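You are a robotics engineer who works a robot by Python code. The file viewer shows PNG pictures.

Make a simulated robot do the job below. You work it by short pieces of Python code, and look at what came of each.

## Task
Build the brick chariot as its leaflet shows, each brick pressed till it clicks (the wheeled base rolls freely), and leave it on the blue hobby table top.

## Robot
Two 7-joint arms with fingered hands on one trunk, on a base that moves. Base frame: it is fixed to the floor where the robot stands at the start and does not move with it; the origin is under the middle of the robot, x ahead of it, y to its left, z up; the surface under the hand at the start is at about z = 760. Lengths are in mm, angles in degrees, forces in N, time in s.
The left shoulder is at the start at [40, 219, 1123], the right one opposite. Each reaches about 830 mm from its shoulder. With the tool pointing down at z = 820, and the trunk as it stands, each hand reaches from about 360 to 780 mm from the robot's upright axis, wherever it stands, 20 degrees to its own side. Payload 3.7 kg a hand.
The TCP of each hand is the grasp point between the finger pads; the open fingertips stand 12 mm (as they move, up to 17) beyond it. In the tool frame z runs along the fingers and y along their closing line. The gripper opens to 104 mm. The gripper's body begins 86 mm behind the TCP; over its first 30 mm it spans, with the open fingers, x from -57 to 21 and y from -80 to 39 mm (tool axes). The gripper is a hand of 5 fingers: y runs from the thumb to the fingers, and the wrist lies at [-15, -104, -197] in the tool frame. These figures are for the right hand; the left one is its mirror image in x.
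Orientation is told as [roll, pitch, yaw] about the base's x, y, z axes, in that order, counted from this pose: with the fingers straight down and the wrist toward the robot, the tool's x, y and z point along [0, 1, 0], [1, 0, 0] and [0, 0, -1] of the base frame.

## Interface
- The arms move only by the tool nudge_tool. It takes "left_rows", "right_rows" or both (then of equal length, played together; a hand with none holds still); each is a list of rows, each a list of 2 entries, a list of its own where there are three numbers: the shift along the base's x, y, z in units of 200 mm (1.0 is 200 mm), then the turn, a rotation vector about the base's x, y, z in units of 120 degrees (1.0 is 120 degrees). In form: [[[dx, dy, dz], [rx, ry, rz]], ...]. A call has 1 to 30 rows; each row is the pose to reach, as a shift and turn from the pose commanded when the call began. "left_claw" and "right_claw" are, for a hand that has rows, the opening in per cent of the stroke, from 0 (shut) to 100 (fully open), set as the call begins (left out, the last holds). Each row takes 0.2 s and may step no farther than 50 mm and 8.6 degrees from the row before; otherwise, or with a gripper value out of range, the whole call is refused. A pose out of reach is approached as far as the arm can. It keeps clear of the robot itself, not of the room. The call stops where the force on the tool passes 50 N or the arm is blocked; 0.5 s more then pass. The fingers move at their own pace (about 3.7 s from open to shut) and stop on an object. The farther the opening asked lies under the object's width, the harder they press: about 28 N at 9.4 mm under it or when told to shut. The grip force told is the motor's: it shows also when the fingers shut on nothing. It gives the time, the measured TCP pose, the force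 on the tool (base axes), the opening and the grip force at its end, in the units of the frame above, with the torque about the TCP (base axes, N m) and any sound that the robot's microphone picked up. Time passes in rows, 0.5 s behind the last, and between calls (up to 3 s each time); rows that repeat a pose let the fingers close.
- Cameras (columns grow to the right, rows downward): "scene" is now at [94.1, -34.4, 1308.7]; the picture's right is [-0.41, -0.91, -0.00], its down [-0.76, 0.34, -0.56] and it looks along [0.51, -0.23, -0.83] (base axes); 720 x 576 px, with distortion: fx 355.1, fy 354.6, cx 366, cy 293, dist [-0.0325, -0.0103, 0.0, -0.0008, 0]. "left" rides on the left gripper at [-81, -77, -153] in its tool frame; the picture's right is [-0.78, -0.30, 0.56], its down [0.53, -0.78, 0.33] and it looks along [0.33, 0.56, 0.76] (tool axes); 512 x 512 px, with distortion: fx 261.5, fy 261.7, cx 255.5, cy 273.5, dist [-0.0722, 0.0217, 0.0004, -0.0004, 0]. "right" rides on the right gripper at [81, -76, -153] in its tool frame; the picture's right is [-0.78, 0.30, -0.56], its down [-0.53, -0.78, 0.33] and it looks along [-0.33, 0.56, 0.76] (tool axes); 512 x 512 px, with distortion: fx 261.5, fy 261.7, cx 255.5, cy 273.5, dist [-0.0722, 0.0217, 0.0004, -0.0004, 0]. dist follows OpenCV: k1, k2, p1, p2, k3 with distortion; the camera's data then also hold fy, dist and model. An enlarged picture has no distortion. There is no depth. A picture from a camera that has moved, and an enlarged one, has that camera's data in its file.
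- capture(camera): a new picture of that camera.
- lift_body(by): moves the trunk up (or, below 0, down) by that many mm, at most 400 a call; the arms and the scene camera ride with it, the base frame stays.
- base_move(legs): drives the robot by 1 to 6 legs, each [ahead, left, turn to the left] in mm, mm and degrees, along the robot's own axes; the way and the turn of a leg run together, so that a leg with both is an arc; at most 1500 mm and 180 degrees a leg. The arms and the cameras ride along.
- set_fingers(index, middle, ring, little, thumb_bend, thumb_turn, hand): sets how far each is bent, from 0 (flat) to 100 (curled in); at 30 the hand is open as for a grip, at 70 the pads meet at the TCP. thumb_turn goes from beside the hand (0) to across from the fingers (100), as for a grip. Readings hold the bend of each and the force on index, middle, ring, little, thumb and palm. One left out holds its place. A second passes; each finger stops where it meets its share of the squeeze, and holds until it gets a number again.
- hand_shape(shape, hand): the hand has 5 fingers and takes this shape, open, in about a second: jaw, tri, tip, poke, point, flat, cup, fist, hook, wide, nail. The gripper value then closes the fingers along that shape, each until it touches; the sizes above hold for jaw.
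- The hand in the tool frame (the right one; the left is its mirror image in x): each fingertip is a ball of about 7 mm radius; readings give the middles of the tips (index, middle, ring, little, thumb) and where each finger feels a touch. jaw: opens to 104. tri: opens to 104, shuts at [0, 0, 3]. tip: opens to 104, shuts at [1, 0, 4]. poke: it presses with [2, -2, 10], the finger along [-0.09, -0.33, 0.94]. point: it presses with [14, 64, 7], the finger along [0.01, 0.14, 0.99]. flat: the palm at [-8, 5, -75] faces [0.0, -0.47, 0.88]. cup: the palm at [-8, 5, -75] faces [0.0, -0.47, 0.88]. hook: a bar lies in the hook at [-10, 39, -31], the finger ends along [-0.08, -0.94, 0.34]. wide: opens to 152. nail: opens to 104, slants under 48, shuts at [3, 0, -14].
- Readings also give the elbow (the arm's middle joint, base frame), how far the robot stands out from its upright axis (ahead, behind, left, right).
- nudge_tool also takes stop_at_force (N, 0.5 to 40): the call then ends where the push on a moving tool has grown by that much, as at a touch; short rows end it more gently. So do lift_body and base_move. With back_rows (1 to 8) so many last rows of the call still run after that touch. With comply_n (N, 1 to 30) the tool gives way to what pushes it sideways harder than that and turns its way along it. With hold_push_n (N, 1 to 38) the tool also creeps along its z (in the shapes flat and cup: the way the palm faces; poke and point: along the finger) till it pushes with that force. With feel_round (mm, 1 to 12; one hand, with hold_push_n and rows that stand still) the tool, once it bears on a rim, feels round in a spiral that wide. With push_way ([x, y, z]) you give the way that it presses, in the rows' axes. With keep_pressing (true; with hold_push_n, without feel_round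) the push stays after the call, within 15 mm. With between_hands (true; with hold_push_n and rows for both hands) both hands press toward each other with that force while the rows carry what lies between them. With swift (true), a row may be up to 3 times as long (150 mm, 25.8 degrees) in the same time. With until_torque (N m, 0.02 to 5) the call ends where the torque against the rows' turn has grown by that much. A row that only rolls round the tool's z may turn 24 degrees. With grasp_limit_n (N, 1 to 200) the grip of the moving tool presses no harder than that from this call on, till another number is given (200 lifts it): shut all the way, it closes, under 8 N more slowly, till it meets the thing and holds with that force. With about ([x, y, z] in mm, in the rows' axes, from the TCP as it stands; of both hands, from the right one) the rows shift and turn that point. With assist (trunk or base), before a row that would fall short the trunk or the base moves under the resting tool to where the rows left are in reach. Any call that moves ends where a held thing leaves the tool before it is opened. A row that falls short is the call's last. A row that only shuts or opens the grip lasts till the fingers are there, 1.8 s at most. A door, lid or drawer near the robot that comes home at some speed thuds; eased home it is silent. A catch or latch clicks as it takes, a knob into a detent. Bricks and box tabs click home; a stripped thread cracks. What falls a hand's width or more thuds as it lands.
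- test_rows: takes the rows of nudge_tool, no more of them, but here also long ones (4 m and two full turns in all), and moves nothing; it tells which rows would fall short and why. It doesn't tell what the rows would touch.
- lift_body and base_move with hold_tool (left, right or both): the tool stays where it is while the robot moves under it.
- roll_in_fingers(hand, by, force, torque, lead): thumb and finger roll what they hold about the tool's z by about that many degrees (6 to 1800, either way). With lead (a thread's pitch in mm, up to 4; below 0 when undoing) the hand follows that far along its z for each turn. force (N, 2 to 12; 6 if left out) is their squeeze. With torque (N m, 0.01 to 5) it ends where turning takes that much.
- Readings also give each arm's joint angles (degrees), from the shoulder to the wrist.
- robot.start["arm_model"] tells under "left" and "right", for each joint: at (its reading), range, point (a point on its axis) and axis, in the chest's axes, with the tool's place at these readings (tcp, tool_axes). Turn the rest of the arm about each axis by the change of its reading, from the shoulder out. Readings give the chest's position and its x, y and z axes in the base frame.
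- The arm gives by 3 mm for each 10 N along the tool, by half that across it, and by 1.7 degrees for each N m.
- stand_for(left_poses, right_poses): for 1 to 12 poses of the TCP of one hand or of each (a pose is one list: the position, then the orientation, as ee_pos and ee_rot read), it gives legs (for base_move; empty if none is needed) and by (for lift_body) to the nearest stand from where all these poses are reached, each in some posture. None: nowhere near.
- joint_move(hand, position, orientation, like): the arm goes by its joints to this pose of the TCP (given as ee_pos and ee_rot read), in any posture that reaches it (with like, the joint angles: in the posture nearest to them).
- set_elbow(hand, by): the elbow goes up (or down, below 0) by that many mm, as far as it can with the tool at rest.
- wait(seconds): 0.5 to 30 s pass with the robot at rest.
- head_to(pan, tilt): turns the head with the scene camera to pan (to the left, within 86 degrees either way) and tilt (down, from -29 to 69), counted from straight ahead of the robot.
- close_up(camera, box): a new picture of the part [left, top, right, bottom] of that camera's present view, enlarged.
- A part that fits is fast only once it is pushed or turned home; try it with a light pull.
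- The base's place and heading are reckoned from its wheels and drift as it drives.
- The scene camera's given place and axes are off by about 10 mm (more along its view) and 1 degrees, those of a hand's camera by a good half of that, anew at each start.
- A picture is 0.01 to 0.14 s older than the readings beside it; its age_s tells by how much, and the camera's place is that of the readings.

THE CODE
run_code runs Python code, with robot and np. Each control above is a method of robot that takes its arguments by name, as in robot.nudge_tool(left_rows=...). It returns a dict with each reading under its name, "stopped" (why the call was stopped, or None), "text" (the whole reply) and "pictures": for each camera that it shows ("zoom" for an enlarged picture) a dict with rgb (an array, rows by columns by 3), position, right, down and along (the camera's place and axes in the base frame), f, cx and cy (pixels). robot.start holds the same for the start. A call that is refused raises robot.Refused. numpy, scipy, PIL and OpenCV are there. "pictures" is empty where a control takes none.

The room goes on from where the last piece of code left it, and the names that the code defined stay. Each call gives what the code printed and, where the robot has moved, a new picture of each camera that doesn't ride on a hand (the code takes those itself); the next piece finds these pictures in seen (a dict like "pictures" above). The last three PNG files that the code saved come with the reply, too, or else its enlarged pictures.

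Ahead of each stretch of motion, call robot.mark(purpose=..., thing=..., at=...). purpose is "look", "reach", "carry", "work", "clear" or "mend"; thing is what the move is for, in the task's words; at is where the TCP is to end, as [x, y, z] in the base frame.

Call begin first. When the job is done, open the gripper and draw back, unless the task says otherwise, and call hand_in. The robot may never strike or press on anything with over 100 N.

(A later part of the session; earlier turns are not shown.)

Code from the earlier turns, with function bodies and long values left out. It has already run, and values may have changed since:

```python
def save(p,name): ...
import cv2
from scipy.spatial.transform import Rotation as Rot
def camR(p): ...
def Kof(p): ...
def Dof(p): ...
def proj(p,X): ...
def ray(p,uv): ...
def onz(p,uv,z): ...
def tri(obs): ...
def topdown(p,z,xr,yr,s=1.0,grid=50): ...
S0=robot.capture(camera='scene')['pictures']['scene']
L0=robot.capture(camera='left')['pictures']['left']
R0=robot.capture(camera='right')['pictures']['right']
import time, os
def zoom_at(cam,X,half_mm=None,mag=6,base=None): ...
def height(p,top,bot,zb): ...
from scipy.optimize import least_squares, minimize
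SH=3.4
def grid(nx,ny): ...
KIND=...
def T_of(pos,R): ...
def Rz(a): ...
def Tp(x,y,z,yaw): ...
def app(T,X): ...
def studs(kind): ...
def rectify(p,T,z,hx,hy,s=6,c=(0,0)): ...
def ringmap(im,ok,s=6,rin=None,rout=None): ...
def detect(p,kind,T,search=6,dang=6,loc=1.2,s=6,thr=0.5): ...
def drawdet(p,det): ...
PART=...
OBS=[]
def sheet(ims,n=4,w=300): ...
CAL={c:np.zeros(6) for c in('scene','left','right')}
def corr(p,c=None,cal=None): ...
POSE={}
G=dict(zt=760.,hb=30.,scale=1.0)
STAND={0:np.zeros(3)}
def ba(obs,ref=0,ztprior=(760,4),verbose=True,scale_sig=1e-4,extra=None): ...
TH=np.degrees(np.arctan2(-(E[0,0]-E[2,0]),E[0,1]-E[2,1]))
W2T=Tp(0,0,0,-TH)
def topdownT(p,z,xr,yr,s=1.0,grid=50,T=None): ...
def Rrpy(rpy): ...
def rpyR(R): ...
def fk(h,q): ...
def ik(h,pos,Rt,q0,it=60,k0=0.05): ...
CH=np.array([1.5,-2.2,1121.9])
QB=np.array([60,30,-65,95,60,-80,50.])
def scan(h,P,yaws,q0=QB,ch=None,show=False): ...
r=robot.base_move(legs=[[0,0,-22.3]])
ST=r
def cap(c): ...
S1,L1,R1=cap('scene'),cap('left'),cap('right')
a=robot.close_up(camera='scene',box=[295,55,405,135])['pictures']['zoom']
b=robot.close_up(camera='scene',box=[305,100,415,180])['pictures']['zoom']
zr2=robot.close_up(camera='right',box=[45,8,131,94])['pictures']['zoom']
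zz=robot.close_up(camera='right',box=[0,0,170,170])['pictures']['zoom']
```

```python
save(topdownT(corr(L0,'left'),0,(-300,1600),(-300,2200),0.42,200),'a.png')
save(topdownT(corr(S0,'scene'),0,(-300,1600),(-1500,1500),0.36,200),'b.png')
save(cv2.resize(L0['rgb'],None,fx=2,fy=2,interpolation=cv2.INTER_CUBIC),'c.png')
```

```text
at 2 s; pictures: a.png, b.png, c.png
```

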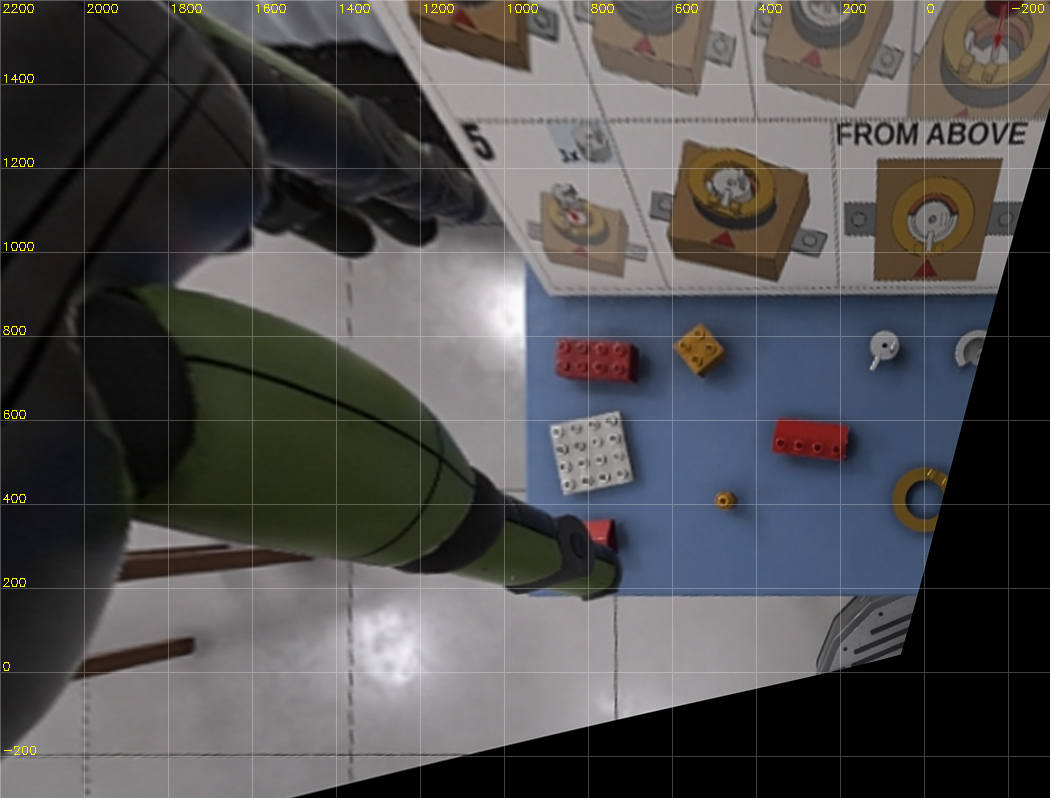

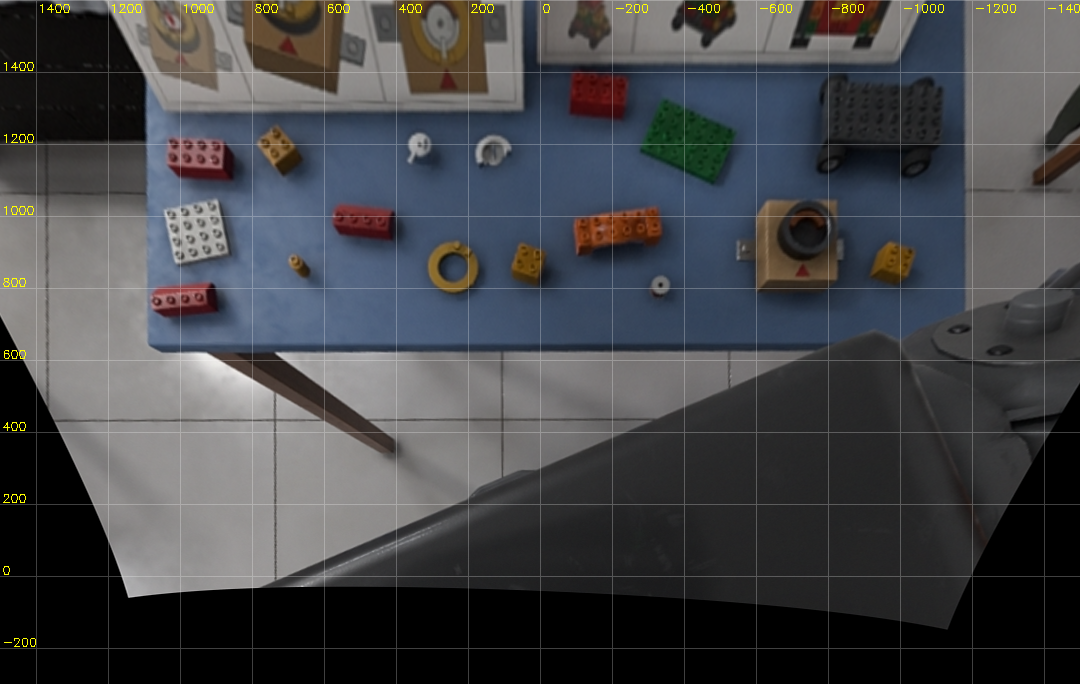

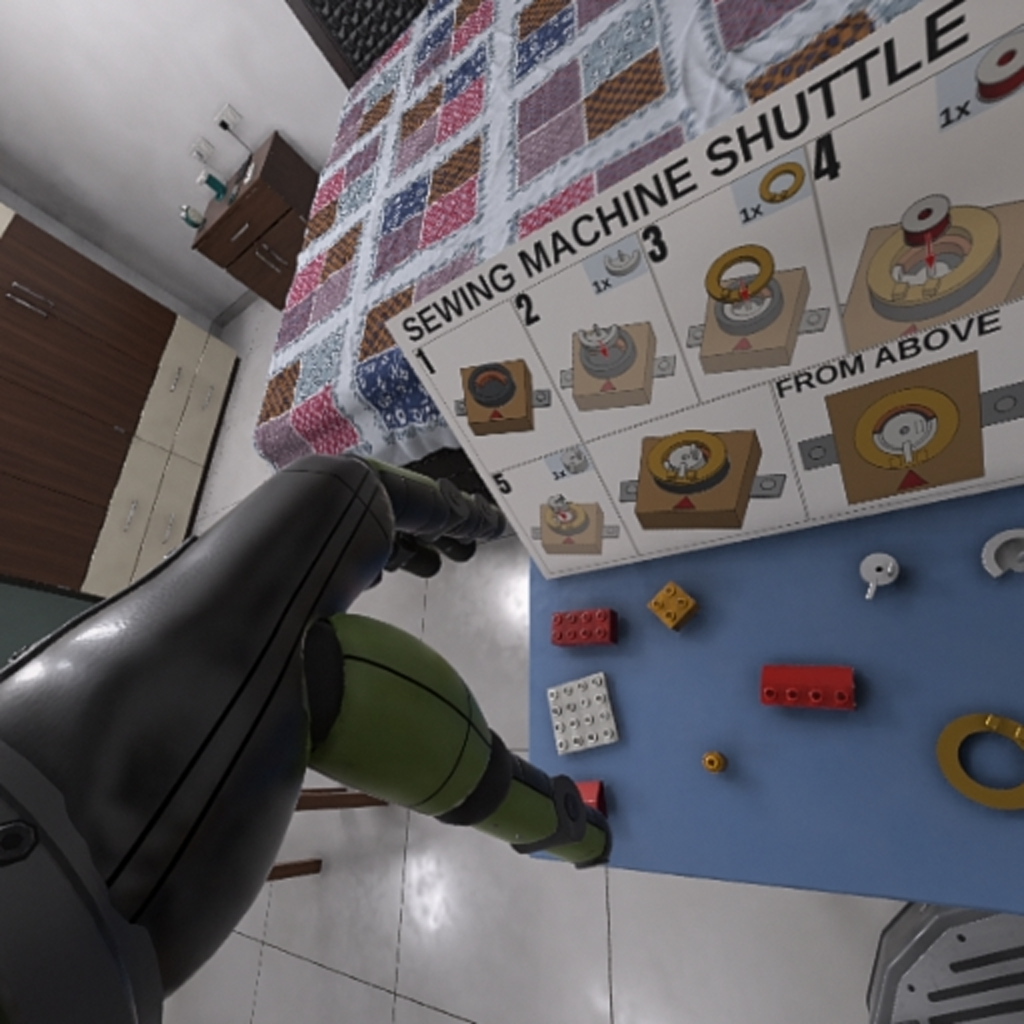

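```python
CUR=1
def Tobj(n): q=POSE[n]; return Tp(q[0],q[1],G['zt'],q[2])
def visible(p,X,m=12):
    uv=proj(p,X);H,W=p['rgb'].shape[:2]
    return ((uv[:,0]>m)&(uv[:,0]<W-m)&(uv[:,1]>m)&(uv[:,1]<H-m))
def zoom_pts(b,X,pad=14):
    H,W=b['rgb'].shape[:2]; bc=corr(b); X=np.atleast_2d(X)
    Xp=np.concatenate([X+d for d in([pad,0,0],[-pad,0,0],[0,pad,0],[0,-pad,0],[0,0,-pad])])
    uv=proj(bc,Xp); uv=uv[uv[:,0]>-5000]; lo=np.maximum(uv.min(0),0);hi=np.minimum(uv.max(0),[W,H]); c=(lo+hi)/2
    mag=min(6,max(1.1,min(W/(hi[0]-lo[0]),H/(hi[1]-lo[1])))); w,h=W/mag,H/mag
    l=min(max(c[0]-w/2,0),W-w); t=min(max(c[1]-h/2,0),H-h)
    z=robot.close_up(camera=b['cam'],box=[int(round(l)),int(round(t)),int(round(l+w)),int(round(t+h))])['pictures']['zoom']; z['cam']=b['cam']
    return z
def survey(b,names,search=5,dang=4,thr=0.85,frac=0.5):
    out=[]
    for n in names:
        kd=PART[n];X=app(Tobj(n),studs(kd))
        if visible(corr(b),X).mean()<0.6: continue
        z=zoom_pts(b,X); d=detect(corr(z),kd,Tobj(n),search=search,dang=dang,thr=thr)
        if len(d)>=frac*len(X): out.append(dict(p=z,cam=b['cam'],obj=n,kind=kd,det=d,stand=CUR))
    print(b['cam'],[(o['obj'],len(o['det'])) for o in out])
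    return out
ONT=list(PART)
new=survey(S1,ONT)+survey(L1,ONT)+survey(R1,ONT)
OBS+=new
ba(OBS,ref=1,scale_sig=0.02)
save(sheet([drawdet(o['p'],o['det']) for o in new],6,200),'a.png')
```

```text
scene [('base', 32), ('redR', 8), ('redL', 8), ('green', 24), ('white', 16), ('arch', 12), ('yA', 4), ('yB', 4), ('yC', 4), ('sl1', 4), ('rd1', 1)]
left [('redR', 8), ('redL', 4), ('white', 16), ('yB', 4), ('sl1', 2), ('rd1', 1)]
right [('base', 32), ('redR', 8), ('green', 24), ('arch', 11), ('yC', 4)]
scene [  92.86 -130.81  150.72    0.65    1.29    0.55] [ 9.6   7.1  12.57  0.13  0.21  0.28]
left [ 180.03   -0.7  -138.8     1.18   -0.09   -0.4 ] [12.67  3.78  9.19  0.37  0.25  0.3 ]
right [ -9.98 -11.74  -9.87  -0.54   0.33  -0.34] [5.63 8.41 7.97 0.26 0.24 0.27]
{'zt': np.float64(1136.6606458055076), 'hb': np.float64(3.5510144195383844), 'scale': np.float64(0.21557657837530603)} [16.47  1.21  0.03] {0: array([87.57, 66.66,  0.01]), 1: array([0., 0., 0.])}
arch [ 208.6  -313.89   75.19] [10.34  6.92  0.45]
base [ 207.69 -383.21   64.21] [10.21 10.2   0.42]
green [ 223.44 -339.95   42.94] [12.01  6.36  0.42]
rd1 [ 231.22 -238.31   -0.  ] [13.03 16.44 30.  ]
redL [ 265.1  -226.23   63.4 ] [17.7  18.28  0.57]
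redR [ 241.78 -322.79   61.54] [14.35  6.44  0.56]
sl1 [ 235.83 -257.56   60.79] [13.63 13.6   0.81]
sl2 [ 235.64 -209.17   72.21] [13.59 20.9   1.25]
white [ 249.81 -217.99   78.87] [15.54 19.55  0.45]
yA [ 259.24 -244.83   17.01] [16.86 15.46  1.3 ]
yB [ 209.65 -290.19   48.09] [10.45  9.19  1.05]
yC [ 174.46 -374.04   48.95] [7.98 9.15 1.45]
[('s', 'base', 0.1), ('s', 'redR', 0.17), ('s', 'redL', 0.24), ('s', 'green', 0.09), ('s', 'white', 0.2), ('s', 'arch', 0.09), ('s', 'yA', 0.3), ('s', 'yB', 0.25), ('s', 'yC', 0.07), ('s', 'sl1', 0.21), ('s', 'sl2', 0.04), ('s', 'rd1', 0.16), ('r', 'redR', 0.25), ('r', 'green', 0.12), ('r', 'arch', 0.18), ('r', 'yB', 0.28), ('r', 'yA', 1.27), ('l', 'redL', 0.07), ('l', 'white', 0.21), ('l', 'yA', 0.23), ('l', 'sl1', 0.44), ('l', 'rd1', 0.43), ('s', 'base', 0.18), ('s', 'redR', 0.19), ('s', 'redL', 0.12), ('s', 'green', 0.18), ('s', 'white', 0.13), ('s', 'arch', 0.17), ('s', 'yA', 0.07), ('s', 'yB', 0.06), ('s', 'yC', 0.24), ('s', 'sl1', 0.15), ('s', 'rd1', 0.11), ('l', 'redR', 0.18), ('l', 'redL', 0.14), ('l', 'white', 0.16), ('l', 'yB', 0.07), ('l', 'sl1', 0.38), ('l', 'rd1', 0.2), ('r', 'base', 0.1), ('r', 'redR', 0.19), ('r', 'green', 0.17), ('r', 'arch', 0.24), ('r', 'yC', 0.44)]
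at 2 s; pictures: a.png
```

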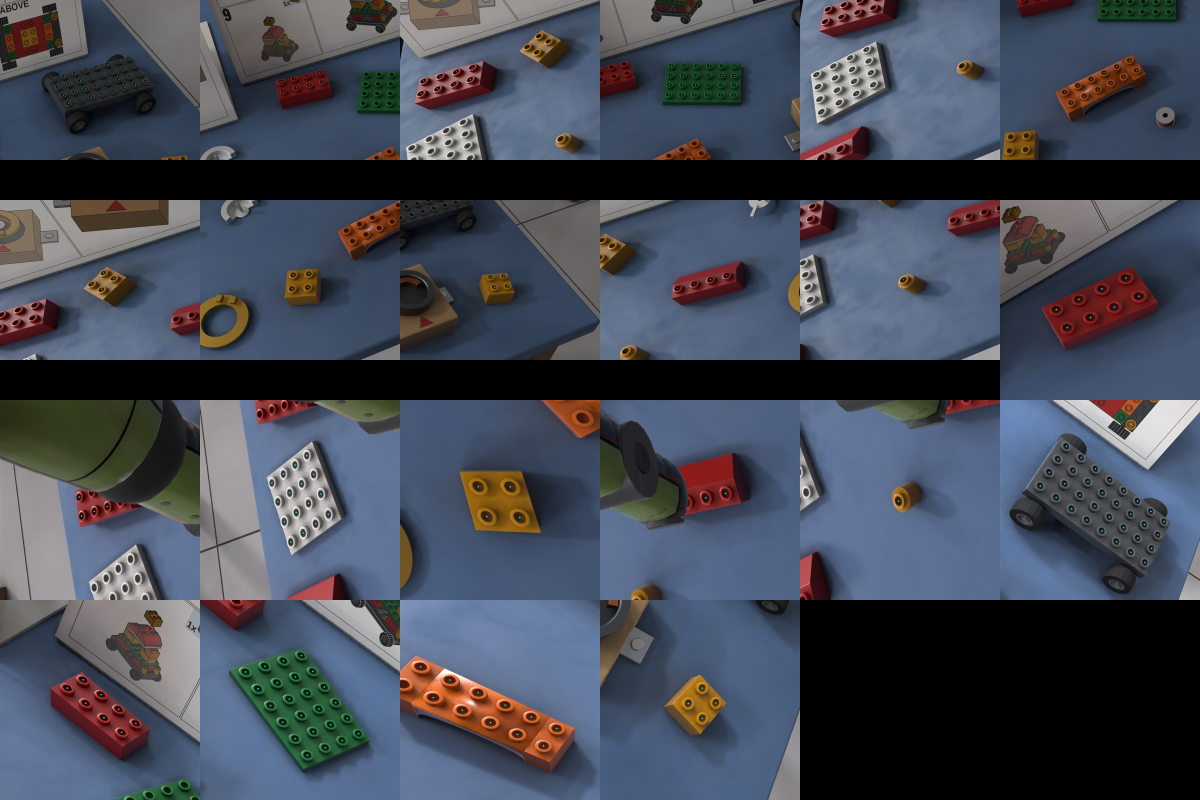

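```python
CAL.update(scene=np.array([7.63,4.54,-21.32,0.1,0.69,0.16]),left=np.array([0,-2.68,.5,-.27,-.3,.32]),right=np.array([-3.76,-1.11,6.25,-.3,.27,-.57]))
G.update(zt=761.5,hb=31.9,scale=1.0);STAND.update({0:np.zeros(3),1:np.zeros(3)})
for n,v in dict(arch=[378.6,-256.21,75.53],base=[374.53,-574.3,64.67],green=[447.94,-376.07,43.35],rd1=[482.7,98.98,0],redL=[641.2,157.15,63.94],redR=[532.16,-295.78,61.8],sl1=[505.02,8.67,61.02],sl2=[501.46,236.65,73.09],white=[569.3,195.69,79.13],yA=[614.37,68.78,17.33],yB=[382.5,-146.79,48.53],yC=[221.82,-536.67,49.57]).items(): POSE[n]=np.array(v,float)
def vkey(p): return tuple(np.round(np.r_[p['position'],p['along']],4))
VIEW={}
def rod(v): return cv2.Rodrigues(np.radians(np.array(v,float)))[0]
def prep(o):
    if 'n' not in o:
        p=o['p'];R=camR(p);U,_,V=np.linalg.svd(R);o['R']=U@V
        uv=np.array([d[1] for d in o['det']]);o['n']=(uv-[p['cx'],p['cy']])/p['f']
        o['P']=studs(o['kind'])[[d[0] for d in o['det']]];o['v']=vkey(p)
def ba(obs,ref=0,ztprior=(760,4),verbose=2,scale_sig=1e-4,extra=None,vs=(0.5,0.1),ss=(3,0.4)):
    for o in obs: prep(o)
    objs=sorted({o['obj'] for o in obs}); cams=list(CAL); stands=[s for s in sorted({o['stand'] for o in obs}) if s!=ref]
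    views=list(dict.fromkeys(o['v'] for o in obs))
    dist=[np.linalg.norm(Tobj(o['obj'])[:3,3]-o['p']['position']) for o in obs]
    x0=np.r_[np.concatenate([CAL[c] for c in cams]),G['zt'],G['hb'],G['scale'],np.concatenate([POSE[o] for o in objs]),np.zeros(3*len(stands)),np.zeros(6*len(views))]
    def un(x):
        cal={c:x[6*i:6*i+6] for i,c in enumerate(cams)}; g=dict(zt=x[18],hb=x[19],scale=x[20])
        po={o:x[21+3*i:24+3*i] for i,o in enumerate(objs)}; k=21+3*len(objs)
        st={s:x[k+3*i:k+3*i+3] for i,s in enumerate(stands)}; st[ref]=np.zeros(3); k+=3*len(stands)
        return cal,g,po,st,{v:x[k+6*i:k+6*i+6] for i,v in enumerate(views)}
    def res(x,split=False):
        cal,g,po,st,vw=un(x); r=[]
        for o,D in zip(obs,dist):
            P=o['P']*g['scale']
            if o['kind']=='base': P[:,2]=g['hb']+SH
            q=po[o['obj']]; s=st[o['stand']]
            X=(P@rod([0,0,q[2]]).T+[q[0],q[1],g['zt']])@rod([0,0,s[2]]).T+[s[0],s[1],0]
            c=cal[o['cam']]+vw[o['v']]
            C=((X-o['p']['position'])@o['R'].T-c[:3])@rod(c[3:])
            e=(C[:,:2]/C[:,2:]-o['n'])*D/np.sqrt(1+(o['n']**2).sum(1,keepdims=True))
            r.append(e if split else e.ravel()/0.06/max(1,np.sqrt(len(e)/8)))
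        if split: return r
        for c in cams:
            k=1 if c=='scene' else 0.6
            r.append(cal[c]/(k*np.array([6,6,12,.6,.6,.6])))
        r.append([(g['zt']-ztprior[0])/ztprior[1],(g['scale']-1)/scale_sig,(g['hb']-30)/20])
        r.append([(po[o][2]-POSE[o][2])/30 for o in objs])
        for v in views: r.append(vw[v]/np.repeat(vs,3))
        for s in stands: r.append(st[s]/np.array([ss[0],ss[0],ss[1]]))
        if extra: r.append(extra(cal))
        return np.concatenate(r)
    s=least_squares(res,x0,loss='soft_l1',f_scale=2.5,x_scale='jac',max_nfev=25)
    cal,g,po,st,vw=un(s.x); CAL.update(cal);G.update(g);POSE.update(po);STAND.update(st);VIEW.update(vw); KIND['base']['h']=g['hb']
    sd=np.sqrt(np.diag(np.linalg.inv(s.jac.T@s.jac)))
    if verbose:
        for i,c in enumerate(cams): print(c,cal[c],sd[6*i:6*i+6])
        print({k:round(float(v),4) for k,v in g.items()},sd[18:21],st)
        if verbose>1:
            for i,o in enumerate(objs): print(o,po[o],sd[21+3*i:24+3*i])
        for v in views[-8:]: print('view',vw[v])
        print('worst',sorted([(float(np.sqrt((e**2).mean()).round(2)),o['cam'][0],o['obj']) for o,e in zip(obs,res(s.x,True))])[-4:])
t=time.time();ba(OBS,ref=1,scale_sig=0.02);print(time.time()-t)
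```

```text
scene [  6.8    4.35 -22.53   0.06   0.69   0.2 ] [2.75 2.48 4.31 0.07 0.16 0.22]
left [-0.21 -3.34  0.85 -0.38 -0.33  0.41] [2.89 2.74 3.19 0.16 0.11 0.2 ]
right [-4.1  -1.6   5.06 -0.23  0.23 -0.45] [2.94 2.52 3.37 0.15 0.11 0.2 ]
{'zt': 761.2384, 'hb': 31.9933, 'scale': 1.0022} [3.57 0.29 0.01] {0: array([ 1.26, -1.32,  0.03]), 1: array([0., 0., 0.])}
arch [ 377.08 -254.29   75.48] [2.92 2.7  0.25]
base [ 372.73 -572.92   64.63] [3.33 3.8  0.25]
green [ 446.47 -374.4    43.3 ] [3.2  3.   0.25]
rd1 [481.88 101.53  -0.  ] [ 3.51  3.76 30.  ]
redL [640.62 159.64  63.92] [4.32 4.3  0.26]
redR [ 530.89 -294.07   61.74] [3.47 2.96 0.25]
sl1 [504.1   11.03  60.97] [3.46 3.38 0.26]
sl2 [500.75 239.52  73.05] [3.85 4.56 0.27]
white [568.7  198.45  79.06] [4.04 4.4  0.25]
yA [613.63  71.12  17.27] [4.05 3.81 0.26]
yB [ 381.12 -144.68   48.49] [2.93 2.76 0.26]
yC [ 219.79 -535.11   49.53] [3.18 3.55 0.27]
view [-0.01  0.33 -0.1   0.01 -0.   -0.01]
view [-0.1   0.25  0.37 -0.07  0.05 -0.09]
view [-0.25 -0.26  0.02 -0.01 -0.04  0.04]
view [ 0.05 -0.3   0.07 -0.01  0.02  0.02]
view [ 0.25  0.19 -0.02 -0.01  0.02 -0.01]
view [ 0.03 -0.28 -0.34  0.05 -0.03  0.06]
worst [(0.05, 's', 'yC'), (0.06, 's', 'white'), (0.07, 'l', 'redL'), (0.07, 's', 'white')]
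2.567382335662842
at 2 s; pictures: none, as the robot has not moved
```

```python
def Ttool(r,h): return T_of(r[h+'_ee_pos'],Rrpy(r[h+'_ee_rot']))
def drawball(im,p,X,rad,col):
    d=X-p['position'];d/=np.linalg.norm(d);a=np.cross(d,[0,0,1.]);a/=np.linalg.norm(a);b=np.cross(d,a)
    t=np.linspace(0,2*np.pi,40);uv=proj(p,X+rad*(np.outer(np.cos(t),a)+np.outer(np.sin(t),b)))
    cv2.polylines(im,[np.round(uv*16).astype(np.int32)],True,col,1,cv2.LINE_AA,4)
ims=[];FZ={}
for h,b in(('left',L1),('right',R1)):
    tips=app(Ttool(ST,h),ST[h+'_fingertips'])
    for nm,sel in(('f',[0,1,2]),('t',[4])):
        z=zoom_pts(b,tips[sel],pad=22);FZ[h,nm]=z;im=z['rgb'].copy()
        im=(255*(im/255.)**0.6).astype(np.uint8)
        for X in tips:
            drawball(im,z,X,7,(255,0,0));drawball(im,corr(z),X,7,(0,255,255))
        ims.append(im)
save(sheet(ims,2,512),'a.png')
```

```text
at 2 s; pictures: a.png
```

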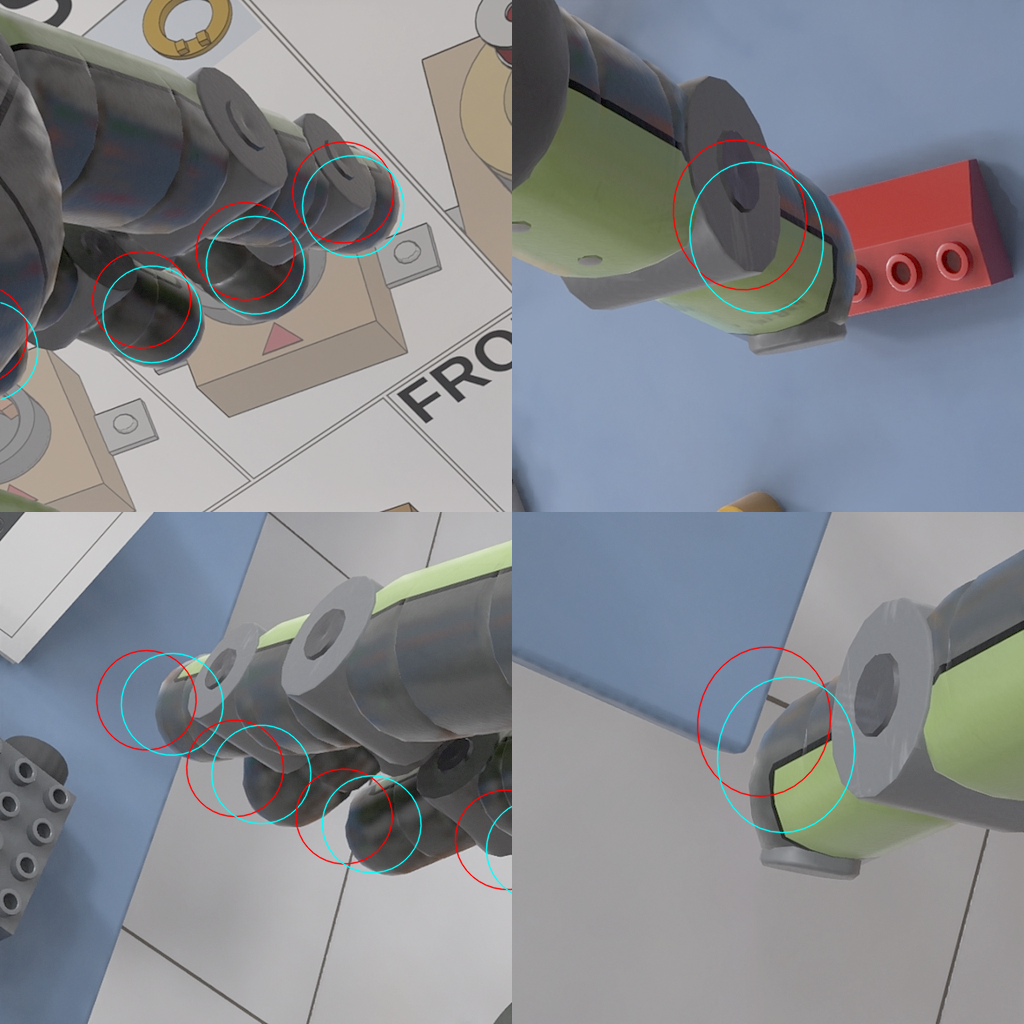

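```python
FT={('left','f'):{0:(351,201),1:(255,268),2:(154,317)},('left','t'):{4:(271,263)},('right','f'):{0:(206,196),1:(293,265),2:(396,313)},('right','t'):{4:(309,273)}}
def ftres(cal,sig=1.2):
    r=[]
    for (h,nm),d in FT.items():
        z=FZ[h,nm];R=camR(z);c=cal[h]
        X=FTX[h][list(d)];C=((X-z['position'])@R.T-c[:3])@rod(c[3:])
        n=(np.array(list(d.values()))-[z['cx'],z['cy']])/z['f']
        r.append(((C[:,:2]/C[:,2:]-n)*C[:,2:]).ravel()/sig/(1.5 if nm=='t' else 1.3))
    return np.concatenate(r)
FTX={h:app(Ttool(ST,h),ST[h+'_fingertips']) for h in('left','right')}
ba(OBS,ref=1,scale_sig=0.005,extra=ftres);print(ftres(CAL))
def tf(n): q=POSE[n];return np.r_[app(W2T,[q[0],q[1],0])[0,:2],q[2]-TH]
for n in POSE: print(n,tf(n))
qa=np.array(ST['left_joint angles'])
qb,e,pts,mg=ik('left',np.array([560,-50,900])-CH,Rrpy([0,0,-6]),QB);print(qa,qb,e,mg)
for s in np.linspace(0,1,11):
    p,R,pts,_=fk('left',qa+(qb-qa)*s);print(round(s,1),(p+CH).round(),R[:,2],(pts[5]+CH).round())
```

```text
scene [  2.81   5.57 -19.46   0.05   0.8    0.35] [1.35 1.   1.33 0.07 0.11 0.14]
left [-0.83 -2.79  5.1  -0.27 -0.28  0.56] [0.81 0.68 1.36 0.11 0.09 0.13]
right [-7.8  -3.08  7.23 -0.34  0.28 -0.31] [0.86 0.74 1.43 0.11 0.09 0.13]
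{'zt': 758.5468, 'hb': 31.9579, 'scale': 1.0012} [2.26 0.15 0.  ] {0: array([ 0.11, -0.18,  0.03]), 1: array([0., 0., 0.])}
arch [ 379.51 -252.84   75.29] [1.04 0.8  0.16]
base [ 374.13 -571.15   64.44] [1.42 1.41 0.16]
green [ 448.45 -373.07   43.12] [1.27 0.9  0.16]
rd1 [485.37 102.29  -0.  ] [ 1.49  1.44 30.  ]
redL [644.15 159.84  63.74] [1.9  1.77 0.16]
redR [ 533.04 -293.09   61.55] [1.42 0.84 0.16]
sl1 [507.28  11.81  60.78] [1.42 1.21 0.17]
sl2 [504.67 240.09  72.87] [1.75 1.87 0.19]
white [572.42 198.84  78.87] [1.8  1.8  0.16]
yA [616.89  71.49  17.09] [1.73 1.49 0.17]
yB [ 383.91 -143.35   48.3 ] [1.05 0.85 0.17]
yC [ 221.45 -532.89   49.35] [1.16 1.47 0.18]
view [-0.02  0.32 -0.09  0.01 -0.   -0.01]
view [-0.04  0.18  0.36 -0.06  0.06 -0.09]
view [-0.19 -0.21  0.01 -0.02 -0.03  0.04]
view [ 0.04 -0.28  0.06 -0.01  0.02  0.02]
view [ 0.33  0.27 -0.03 -0.02  0.03 -0.01]
view [ 0.07 -0.36 -0.38  0.06 -0.02  0.06]
worst [(0.05, 's', 'yC'), (0.06, 's', 'white'), (0.07, 'l', 'redL'), (0.07, 's', 'white')]
[ 0.28  0.25 -0.03 -0.34 -0.42 -0.22 -0.87 -0.38 -0.68  0.26 -0.51  0.38  0.22  0.55 -0.   -0.51]
base [ 564.63 -383.89   87.  ]
redR [604.7  -66.14  84.11]
redL [533.52 394.75  86.3 ]
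green [ 557.26 -172.46   65.68]
white [452.32 403.24 101.44]
arch [447.48 -87.88  97.86]
yA [542.25 302.7   39.65]
yB [409.52  14.92  70.86]
yC [ 408.96 -407.14   71.91]
sl1 [463.92 205.54  83.34]
sl2 [373.93 415.35  95.43]
rd1 [408.97 280.69  22.56]
[  96.1   27.5  -68.2  101.3 -115.7  100.8 -113.9] [ 82.53   9.29 -84.66  82.97  47.85 -79.13  69.48] 6.007874847128758e-13 32.29268734681906
0.0 [ 511.   76. 1081.] [-0. -0. -1.] [ 407.   92. 1278.]
0.1 [ 475.  -25. 1073.] [-0.23 -0.45 -0.87] [ 417.   80. 1262.]
0.2 [ 436. -106. 1104.] [-0.41 -0.78 -0.47] [ 426.   68. 1245.]
0.3 [ 422. -157. 1162.] [-0.38 -0.92  0.06] [ 434.   56. 1228.]
0.4 [ 448. -179. 1217.] [-0.06 -0.87  0.49] [ 441.   44. 1210.]
0.5 [ 505. -178. 1241.] [ 0.41 -0.68  0.61] [ 447.   32. 1192.]
0.6 [ 573. -161. 1220.] [ 0.82 -0.44  0.36] [ 451.   21. 1173.]
0.7 [ 624. -136. 1157.] [ 0.97 -0.23 -0.11] [ 454.    9. 1154.]
0.8 [ 641. -109. 1067.] [ 0.81 -0.08 -0.59] [ 457.   -2. 1135.]
0.9 [618. -80. 975.] [ 0.43 -0.01 -0.9 ] [ 458.  -13. 1116.]
1.0 [560. -50. 900.] [-0.  0. -1.] [ 458.  -24. 1097.]
at 2 s; pictures: none, as the robot has not moved
```

```python
QA=np.array([80,35,-100,100,-130,70,-90.])
REQ=[('right',565,-384,787,-3),('right',555,-45,787,0),('left',605,-66,772,-6),('left',555,-13,803,90),('left',533,395,772,86),('left',555,-77,803,0),('left',409,281,772,10),
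('right',557,-172,767,-24),('right',409,15,772,-19),('right',409,-407,772,-18),('right',447,-88,772,8),('left',452,403,767,11),('left',374,415,772,95),('right',464,205,772,-97),('left',542,303,772,40),('left',555,-45,900,0)]
def evalstand(u,v,hd,dz=0,req=REQ):
    out=[]
    for h,x,y,z,w in req:
        P=Rz(-hd)@np.array([x-u,y-v,z-dz]);q0=QA.copy();q0[6]+=0.7*(w-hd)*(1 if h=='left' else -1)
        q,e,pts,mg=ik(h,P-CH,Rrpy([0,0,w-hd]),q0,40);out.append(int(mg) if e<1 else -int(e))
    return out
for u in (0,40):
  for v in (110,150,190):
    for hd in (0,-10,10):
        o=evalstand(u,v,hd);print(u,v,hd,min(o),o)
```

```text
0 110 0 -259 [3, 25, -89, -259, 23, 1, 9, 23, 22, 32, 14, 13, 15, -141, 30, 10]
0 110 -10 -304 [-18, 30, 15, -135, 20, 15, 5, 27, 24, 36, 19, 10, 11, -304, 27, 24]
0 110 10 -307 [6, 22, -191, -307, 25, -185, 13, 20, 16, 25, 10, 17, 18, 6, 33, -66]
0 150 0 -306 [-45, 26, -254, -306, 22, -137, 12, 24, 17, 36, 17, 12, 16, -10, 33, 1]
0 150 -10 -210 [-73, 31, 3, -185, 19, 7, 9, 28, 20, 30, 21, 9, 12, -210, 30, 16]
0 150 10 -372 [-38, 22, -372, -372, 23, -319, 16, 21, 13, 36, 12, 16, 18, 11, 34, -174]
0 190 0 -349 [-101, 28, -327, -349, 21, -303, 17, 25, 13, 19, 20, 12, 17, 8, 33, -124]
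0 190 -10 -234 [-149, 33, -171, -234, 19, -79, 13, 30, 16, 16, 25, 8, 14, -79, 29, 7]
0 190 10 -455 [-95, 24, -455, -432, 22, -399, 19, 23, 9, 29, 14, 16, 19, 14, 28, -301]
40 110 0 -231 [9, 21, 3, -231, 21, 4, 5, 19, 17, 26, 9, 9, 13, -66, 28, 12]
40 110 -10 -215 [4, 25, 18, -122, 18, 17, 1, 23, 23, 32, 14, 4, 9, -215, 25, 24]
40 110 10 -412 [11, 18, -170, -412, 23, -121, 9, 16, 10, 21, 4, 13, 17, 8, 31, -14]
40 150 0 -231 [-22, 22, -115, -231, 20, -72, 10, 20, 13, 38, 12, 8, 15, 3, 30, 4]
40 150 -10 -184 [-40, 26, 10, -184, 18, 9, 5, 23, 18, 32, 16, 3, 11, -112, 26, 17]
40 150 10 -410 [-21, 18, -314, -410, 22, -223, 13, 17, 6, 30, 5, 12, 18, 13, 32, -118]
40 190 0 -301 [-76, 23, -301, -298, 20, -192, 15, 21, 10, 23, 15, 8, 16, 10, 30, -68]
40 190 -10 -235 [-95, 27, -42, -235, 18, -11, 8, 25, 13, 18, 20, 4, 13, -21, 26, 9]
40 190 10 -411 [-87, 20, -397, -411, 21, -341, 17, 19, 4, 38, 7, 12, 19, 15, 30, -217]
at 2 s; pictures: none, as the robot has not moved
```

```python
from scipy.spatial.transform import Slerp
T2W=np.linalg.inv(W2T); inv=np.linalg.inv
def TT(u,v,z,yaw,roll=0,pitch=0): return T2W@T_of([u,v,z],Rrpy([roll,pitch,yaw]))
def show(T):
    A=W2T@T; return np.r_[A[:3,3],rpyR(A[:3,:3])].round(2)
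def up(T,dz): A=T.copy();A[2,3]+=dz;return A
def path(T0,Ts,rad=40,vmax=42,wmax=7.8):
    K=[T0]+list(Ts); P=np.array([T[:3,3] for T in K])
    RV=[np.zeros(3)]
    for T in K[1:]: RV.append(np.degrees(Rot.from_matrix(T[:3,:3]@T0[:3,:3].T).as_rotvec()))
    Q=np.c_[P-P[0],RV]
    pts=[Q[0]]
    for i in range(1,len(Q)-1):
        la=np.linalg.norm(Q[i,:3]-Q[i-1,:3])+1e-6;lb=np.linalg.norm(Q[i+1,:3]-Q[i,:3])+1e-6
        a=Q[i]+(Q[i-1]-Q[i])*min(0.5,rad/la);b=Q[i]+(Q[i+1]-Q[i])*min(0.5,rad/lb)
        for t in np.linspace(0,1,12): pts.append((1-t)**2*a+2*t*(1-t)*Q[i]+t*t*b)
    pts.append(Q[-1]);pts=np.array(pts);d=np.diff(pts,axis=0)
    s=np.r_[0,np.cumsum(np.maximum(np.linalg.norm(d[:,:3],axis=1)/vmax,np.linalg.norm(d[:,3:],axis=1)/wmax)+1e-9)]
    return s,pts
def prof(n):
    v=np.minimum(1,np.minimum((np.arange(n)+1)/2.5,(n-np.arange(n))/3.5)); return np.cumsum(v)/v.sum(),v.sum()/v.max()
def rows_for(tg,n=None,**kw):
    ps={h:path(Ttool(ST,h),Ts,**kw) for h,Ts in tg.items()}
    L=max(s[-1] for s,_ in ps.values()); m=2
    while prof(m)[1]<L: m+=1
    m=max(m,n or 0); out={}
    for h,(s,pts) in ps.items():
        f=prof(m)[0]*s[-1]; q=np.stack([np.interp(f,s,pts[:,k]) for k in range(6)],1)
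        out[h+'_rows']=[[(a[:3]/200).tolist(),(a[3:]/120).tolist()] for a in q]
    return out
def brief(r,hs=('left','right')):
    for h in hs:
        print(h,'pose',show(Ttool(r,h)),'F',r[h+'_force'],'M',r[h+'_moment'],'w',r[h+'_grip_width'],'g',r[h+'_gripper_force'],'ff',r[h+'_finger forces'])
        print('   tips',r[h+'_fingertips'],'q',r[h+'_joint angles'])
    known=('time','left_','right_','trunk travel','robot x','stands out','chest ','head pan')
    std=('ee_pos','ee_rot','force','moment','grip_width','gripper_force','shape','bend','finger forces','fingertips','joint angles','elbow')
    for l in r['text'].split('\n'):
        k=l.split(':')[0]
        if not l.startswith(known) or (l.startswith(('left_','right_')) and k.split('_',1)[1] not in std): print('  >>',l)
    print('t',r['time'],'stopped',r['stopped'])
def nud(**kw):
    global ST
    ST=robot.nudge_tool(**kw); brief(ST,[h for h in('left','right') if h+'_rows' in kw]); return ST
def go(left=None,right=None,n=None,pk={},**kw):
    tg={h:v for h,v in(('left',left),('right',right)) if v is not None}
    return nud(**rows_for(tg,n,**pk),**kw)
def test(left=None,right=None,n=None,pk={}):
    tg={h:v for h,v in(('left',left),('right',right)) if v is not None}
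    R=rows_for(tg,n,**pk);print(len(list(R.values())[0]),'rows');print(robot.test_rows(**R)['text'])
def mark(purpose,thing,T): robot.mark(purpose=purpose,thing=thing,at=[float(round(x,1)) for x in T[:3,3]])
a=tf('redR');b=tf('redL')
TR=TT(a[0]-4,a[1],830,a[2]-90);TL=TT(b[0]-10,b[1],860,b[2])
test(left=[TT(500,260,1010,45),TL],right=[TT(530,-150,920,-4),TR]);print(TR[:3,3],TL[:3,3])
```

```text
14 rows
every row is in reach
left fingertips at the last pose, as now bent (base frame): [[665.0, 215.0, 858.0], [650.0, 223.0, 857.0], [635.0, 232.0, 861.0], [621.0, 235.0, 880.0], [608.0, 112.0, 859.0]]
right fingertips at the last pose, as now bent (base frame): [[582.0, -312.0, 829.0], [575.0, -328.0, 828.0], [567.0, -343.0, 832.0], [558.0, -355.0, 851.0], [477.0, -262.0, 830.0]]
[ 529.35 -291.55  830.  ] [634.91 163.67 860.  ]
at 2 s; pictures: scene
```

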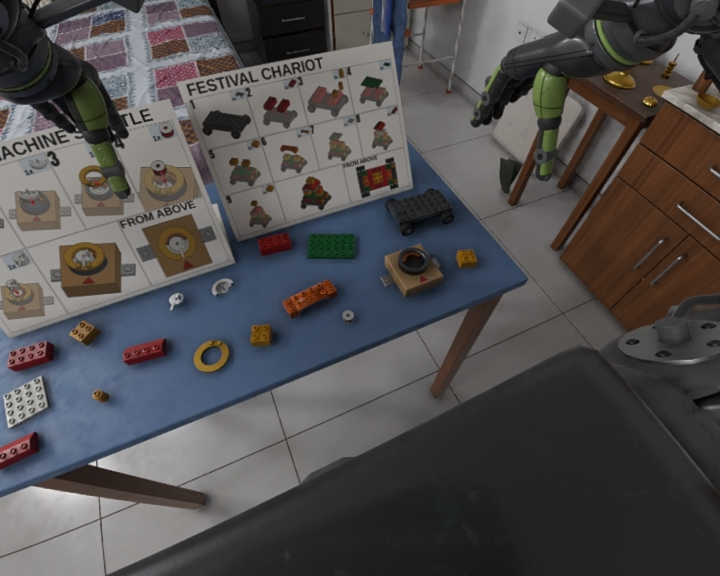

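```python
mark('reach','first red brick',TR)
ST=robot.hand_shape(shape='tri',hand='right');brief(ST,['right']);print(ST['right_bend'])
go(left=[TT(500,260,1010,45),TL],right=[TT(530,-150,920,-4),TR],right_claw=48)
print(show(TL),show(TR),ST['right_bend'],ST['chest position'])
L2,R2=cap('left'),cap('right');save(np.hstack([L2['rgb'],R2['rgb']]),'a.png')
```

```text
right pose [ 352.91 -344.03 1077.6     0.1     0.2     0.56] F [0.3, 0.0, -0.1] M [-0.02, 0.03, -0.02] w 102.2 g 0.1 ff [0.1, 0.1, 0.0, 0.0, 0.1, 0.0]
   tips [[9.8, 57.9, 2.6], [-8.7, 58.6, 3.5], [-24.7, -7.1, -52.4], [-37.7, -8.7, -57.5], [0.0, -58.7, 1.8]] q [37.5, 86.0, 2.0, 130.6, -91.4, 94.5, -139.5]
t 2.6 stopped None
[31.0, 30.0, 93.0, 93.0, 30.0, 97.0]
left pose [524.46 395.6  859.5    0.3   -0.3   86.46] F [-0.1, 0.0, 0.3] M [0.01, -0.03, -0.01] w 103.7 g 0.1 ff [0.0, 0.0, 0.1, 0.0, 0.0, 0.1]
   tips [[-6.5, 57.5, 3.6], [11.5, 59.7, 4.0], [27.9, 60.1, -0.4], [43.0, 56.6, -19.1], [0.5, -59.0, 2.0]] q [85.8, 48.9, -95.5, 86.1, -123.4, 102.0, -57.7]
right pose [598.57 -63.5  831.5   -0.3   -0.1   -5.44] F [-1.0, -0.5, 1.0] M [0.0, 0.0, 0.01] w 49.0 g 0.1 ff [0.0, 0.1, 0.0, 0.1, 0.1, 0.0]
   tips [[8.3, 32.3, 4.1], [-8.6, 32.0, 3.9], [-25.1, -7.0, -55.7], [-36.2, -8.7, -61.7], [-0.5, -33.5, 3.8]] q [62.1, 19.1, -65.4, 83.7, -150.9, 82.6, -118.5]
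  >> left joints allow a turn about the tool's z of: [100.0, -80.0]
  >> right joints allow a turn about the tool's z of: [80.0, -40.0]
t 6.5 stopped None
[523.52 394.75 860.     0.     0.    86.3 ] [600.7  -66.14 830.     0.     0.    -5.89] [51.0, 51.0, 95.0, 96.0, 51.0, 100.0] [4.1, -0.9, 1121.3]
at 7 s; pictures: scene, a.png
```

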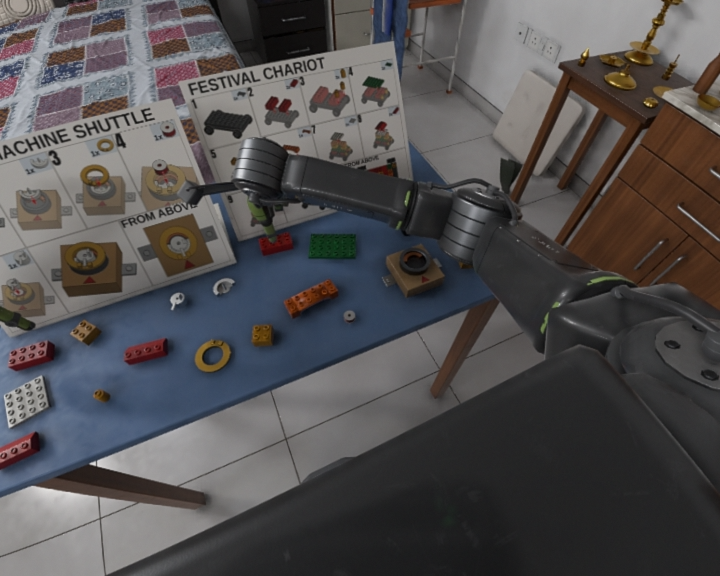

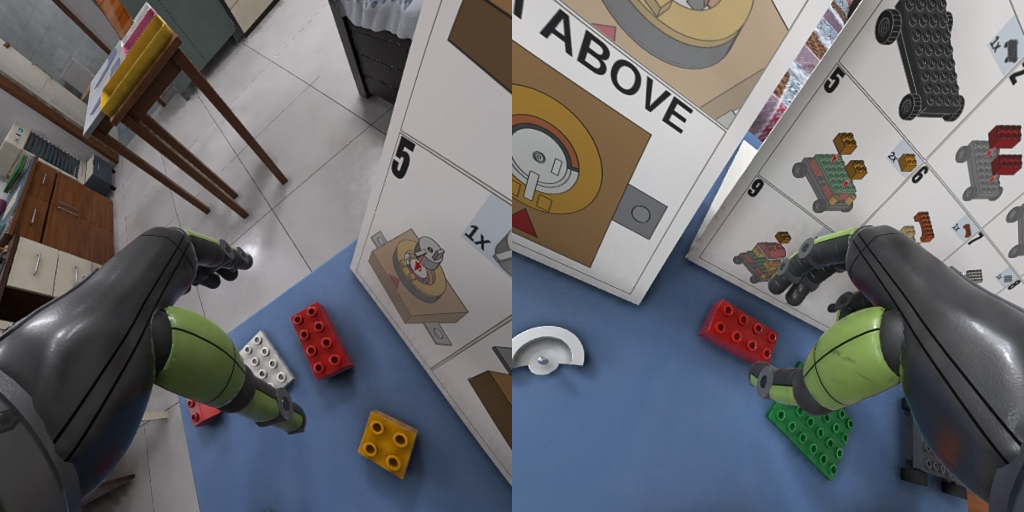

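```python
r=robot.capture(camera='right');print(r.keys(),r['text'])
CAMT={'left':np.array([-81,-77,-153.]),'right':np.array([81,-76,-153.])}
for h,st,p in(('left',robot.start,L0),('right',robot.start,R0),('left',ST,L2),('right',ST,R2)):
    T=Ttool(st,h);print(h,app(inv(T),p['position']),(camR(p)@T[:3,:3]).round(4).tolist())
S2=cap('scene')
new=survey(S2,['redL','green','white','arch','yA','yB','sl1'])+survey(L2,['redL','white','yA'])+survey(R2,['redR','green'])
OBS+=new
ba(OBS,ref=1,scale_sig=0.002,extra=ftres);print(ftres(CAL))
for n in('redR','redL','base'): print(n,tf(n))
save(sheet([drawdet(o['p'],o['det']) for o in new[-5:]],3,400),'a.png')
save(topdownT(corr(L2,'left'),0,(-500,1400),(300,2600),0.42,200),'b.png')
```

```text
dict_keys(['stopped', 'text', 'taken', 'pictures']) taken
left [[ -80.37  -75.87 -152.05]] [[-0.7776, -0.2955, 0.5549], [0.5336, -0.777, 0.3339], [0.3324, 0.5558, 0.762]]
right [[  81.37  -76.2  -152.86]] [[-0.7769, 0.2951, -0.5562], [-0.5334, -0.7778, 0.3326], [-0.3343, 0.5551, 0.7616]]
left [[ -82.15  -76.7  -154.24]] [[-0.7769, -0.2974, 0.5551], [0.5354, -0.7757, 0.3339], [0.3313, 0.5566, 0.7619]]
right [[  80.92  -76.71 -153.46]] [[-0.7769, 0.295, -0.5563], [-0.5332, -0.7781, 0.3321], [-0.3348, 0.5547, 0.7617]]
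scene [('redL', 8), ('green', 24), ('white', 16), ('arch', 12), ('yA', 4), ('yB', 4), ('sl1', 4)]
left [('redL', 8), ('yA', 4)]
right [('redR', 8), ('green', 16)]
scene [  0.64   4.48 -18.15   0.06   0.88   0.48] [0.76 0.71 1.01 0.06 0.07 0.09]
left [-1.05 -2.93  6.07 -0.2  -0.26  0.67] [0.63 0.52 0.88 0.08 0.07 0.09]
right [-8.7  -4.56  7.37 -0.46  0.34 -0.2 ] [0.65 0.59 0.96 0.07 0.07 0.08]
{'zt': 760.5331, 'hb': 31.7942, 'scale': 0.9971} [1.05 0.1  0.  ] {0: array([-0.13,  0.84,  0.04]), 1: array([0., 0., 0.])}
arch [ 380.2  -252.51   75.14] [0.58 0.57 0.08]
base [ 373.96 -569.46   64.28] [0.89 0.79 0.08]
green [ 448.5  -372.41   42.96] [0.68 0.62 0.08]
rd1 [486.58 100.83  -0.  ] [ 0.54  0.55 30.  ]
redL [644.87 157.7   63.57] [0.61 0.63 0.09]
redR [ 532.96 -293.01   61.39] [0.62 0.58 0.08]
sl1 [508.14  10.67  60.63] [0.51 0.52 0.09]
sl2 [506.19 238.01  72.71] [0.64 0.63 0.13]
white [573.54 196.75  78.72] [0.62 0.62 0.08]
yA [617.48  69.78  16.92] [0.56 0.58 0.1 ]
yB [ 384.88 -143.5    48.14] [0.52 0.54 0.1 ]
yC [ 222.03 -530.93   49.19] [0.87 0.83 0.12]
view [-0.18  0.02  0.17 -0.03  0.05 -0.09]
view [-0.35 -0.59 -0.45  0.   -0.02  0.04]
view [ 0.1  -0.27 -0.09 -0.02  0.02  0.03]
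view [ 0.21 -0.11 -0.49  0.    0.05 -0.  ]
view [-0.08 -0.43 -0.67  0.09 -0.03  0.06]
view [-0.16  0.05  0.25  0.01  0.01  0.  ]
view [ 0.22  0.53  1.33 -0.01 -0.04 -0.  ]
view [ 0.02 -0.17  0.52 -0.02 -0.01  0.01]
worst [(0.07, 's', 'white'), (0.07, 's', 'white'), (0.07, 's', 'white'), (0.08, 'l', 'redL')]
[ 0.32  0.48 -0.02 -0.05 -0.44  0.1  -0.61  0.1  -0.25  0.9  -0.07  1.    0.67  1.15  0.51  0.15]
redR [604.59 -66.1   83.95]
redL [535.01 393.05  86.13]
base [ 563.82 -382.39   86.85]
at 7 s; pictures: a.png, b.png
```

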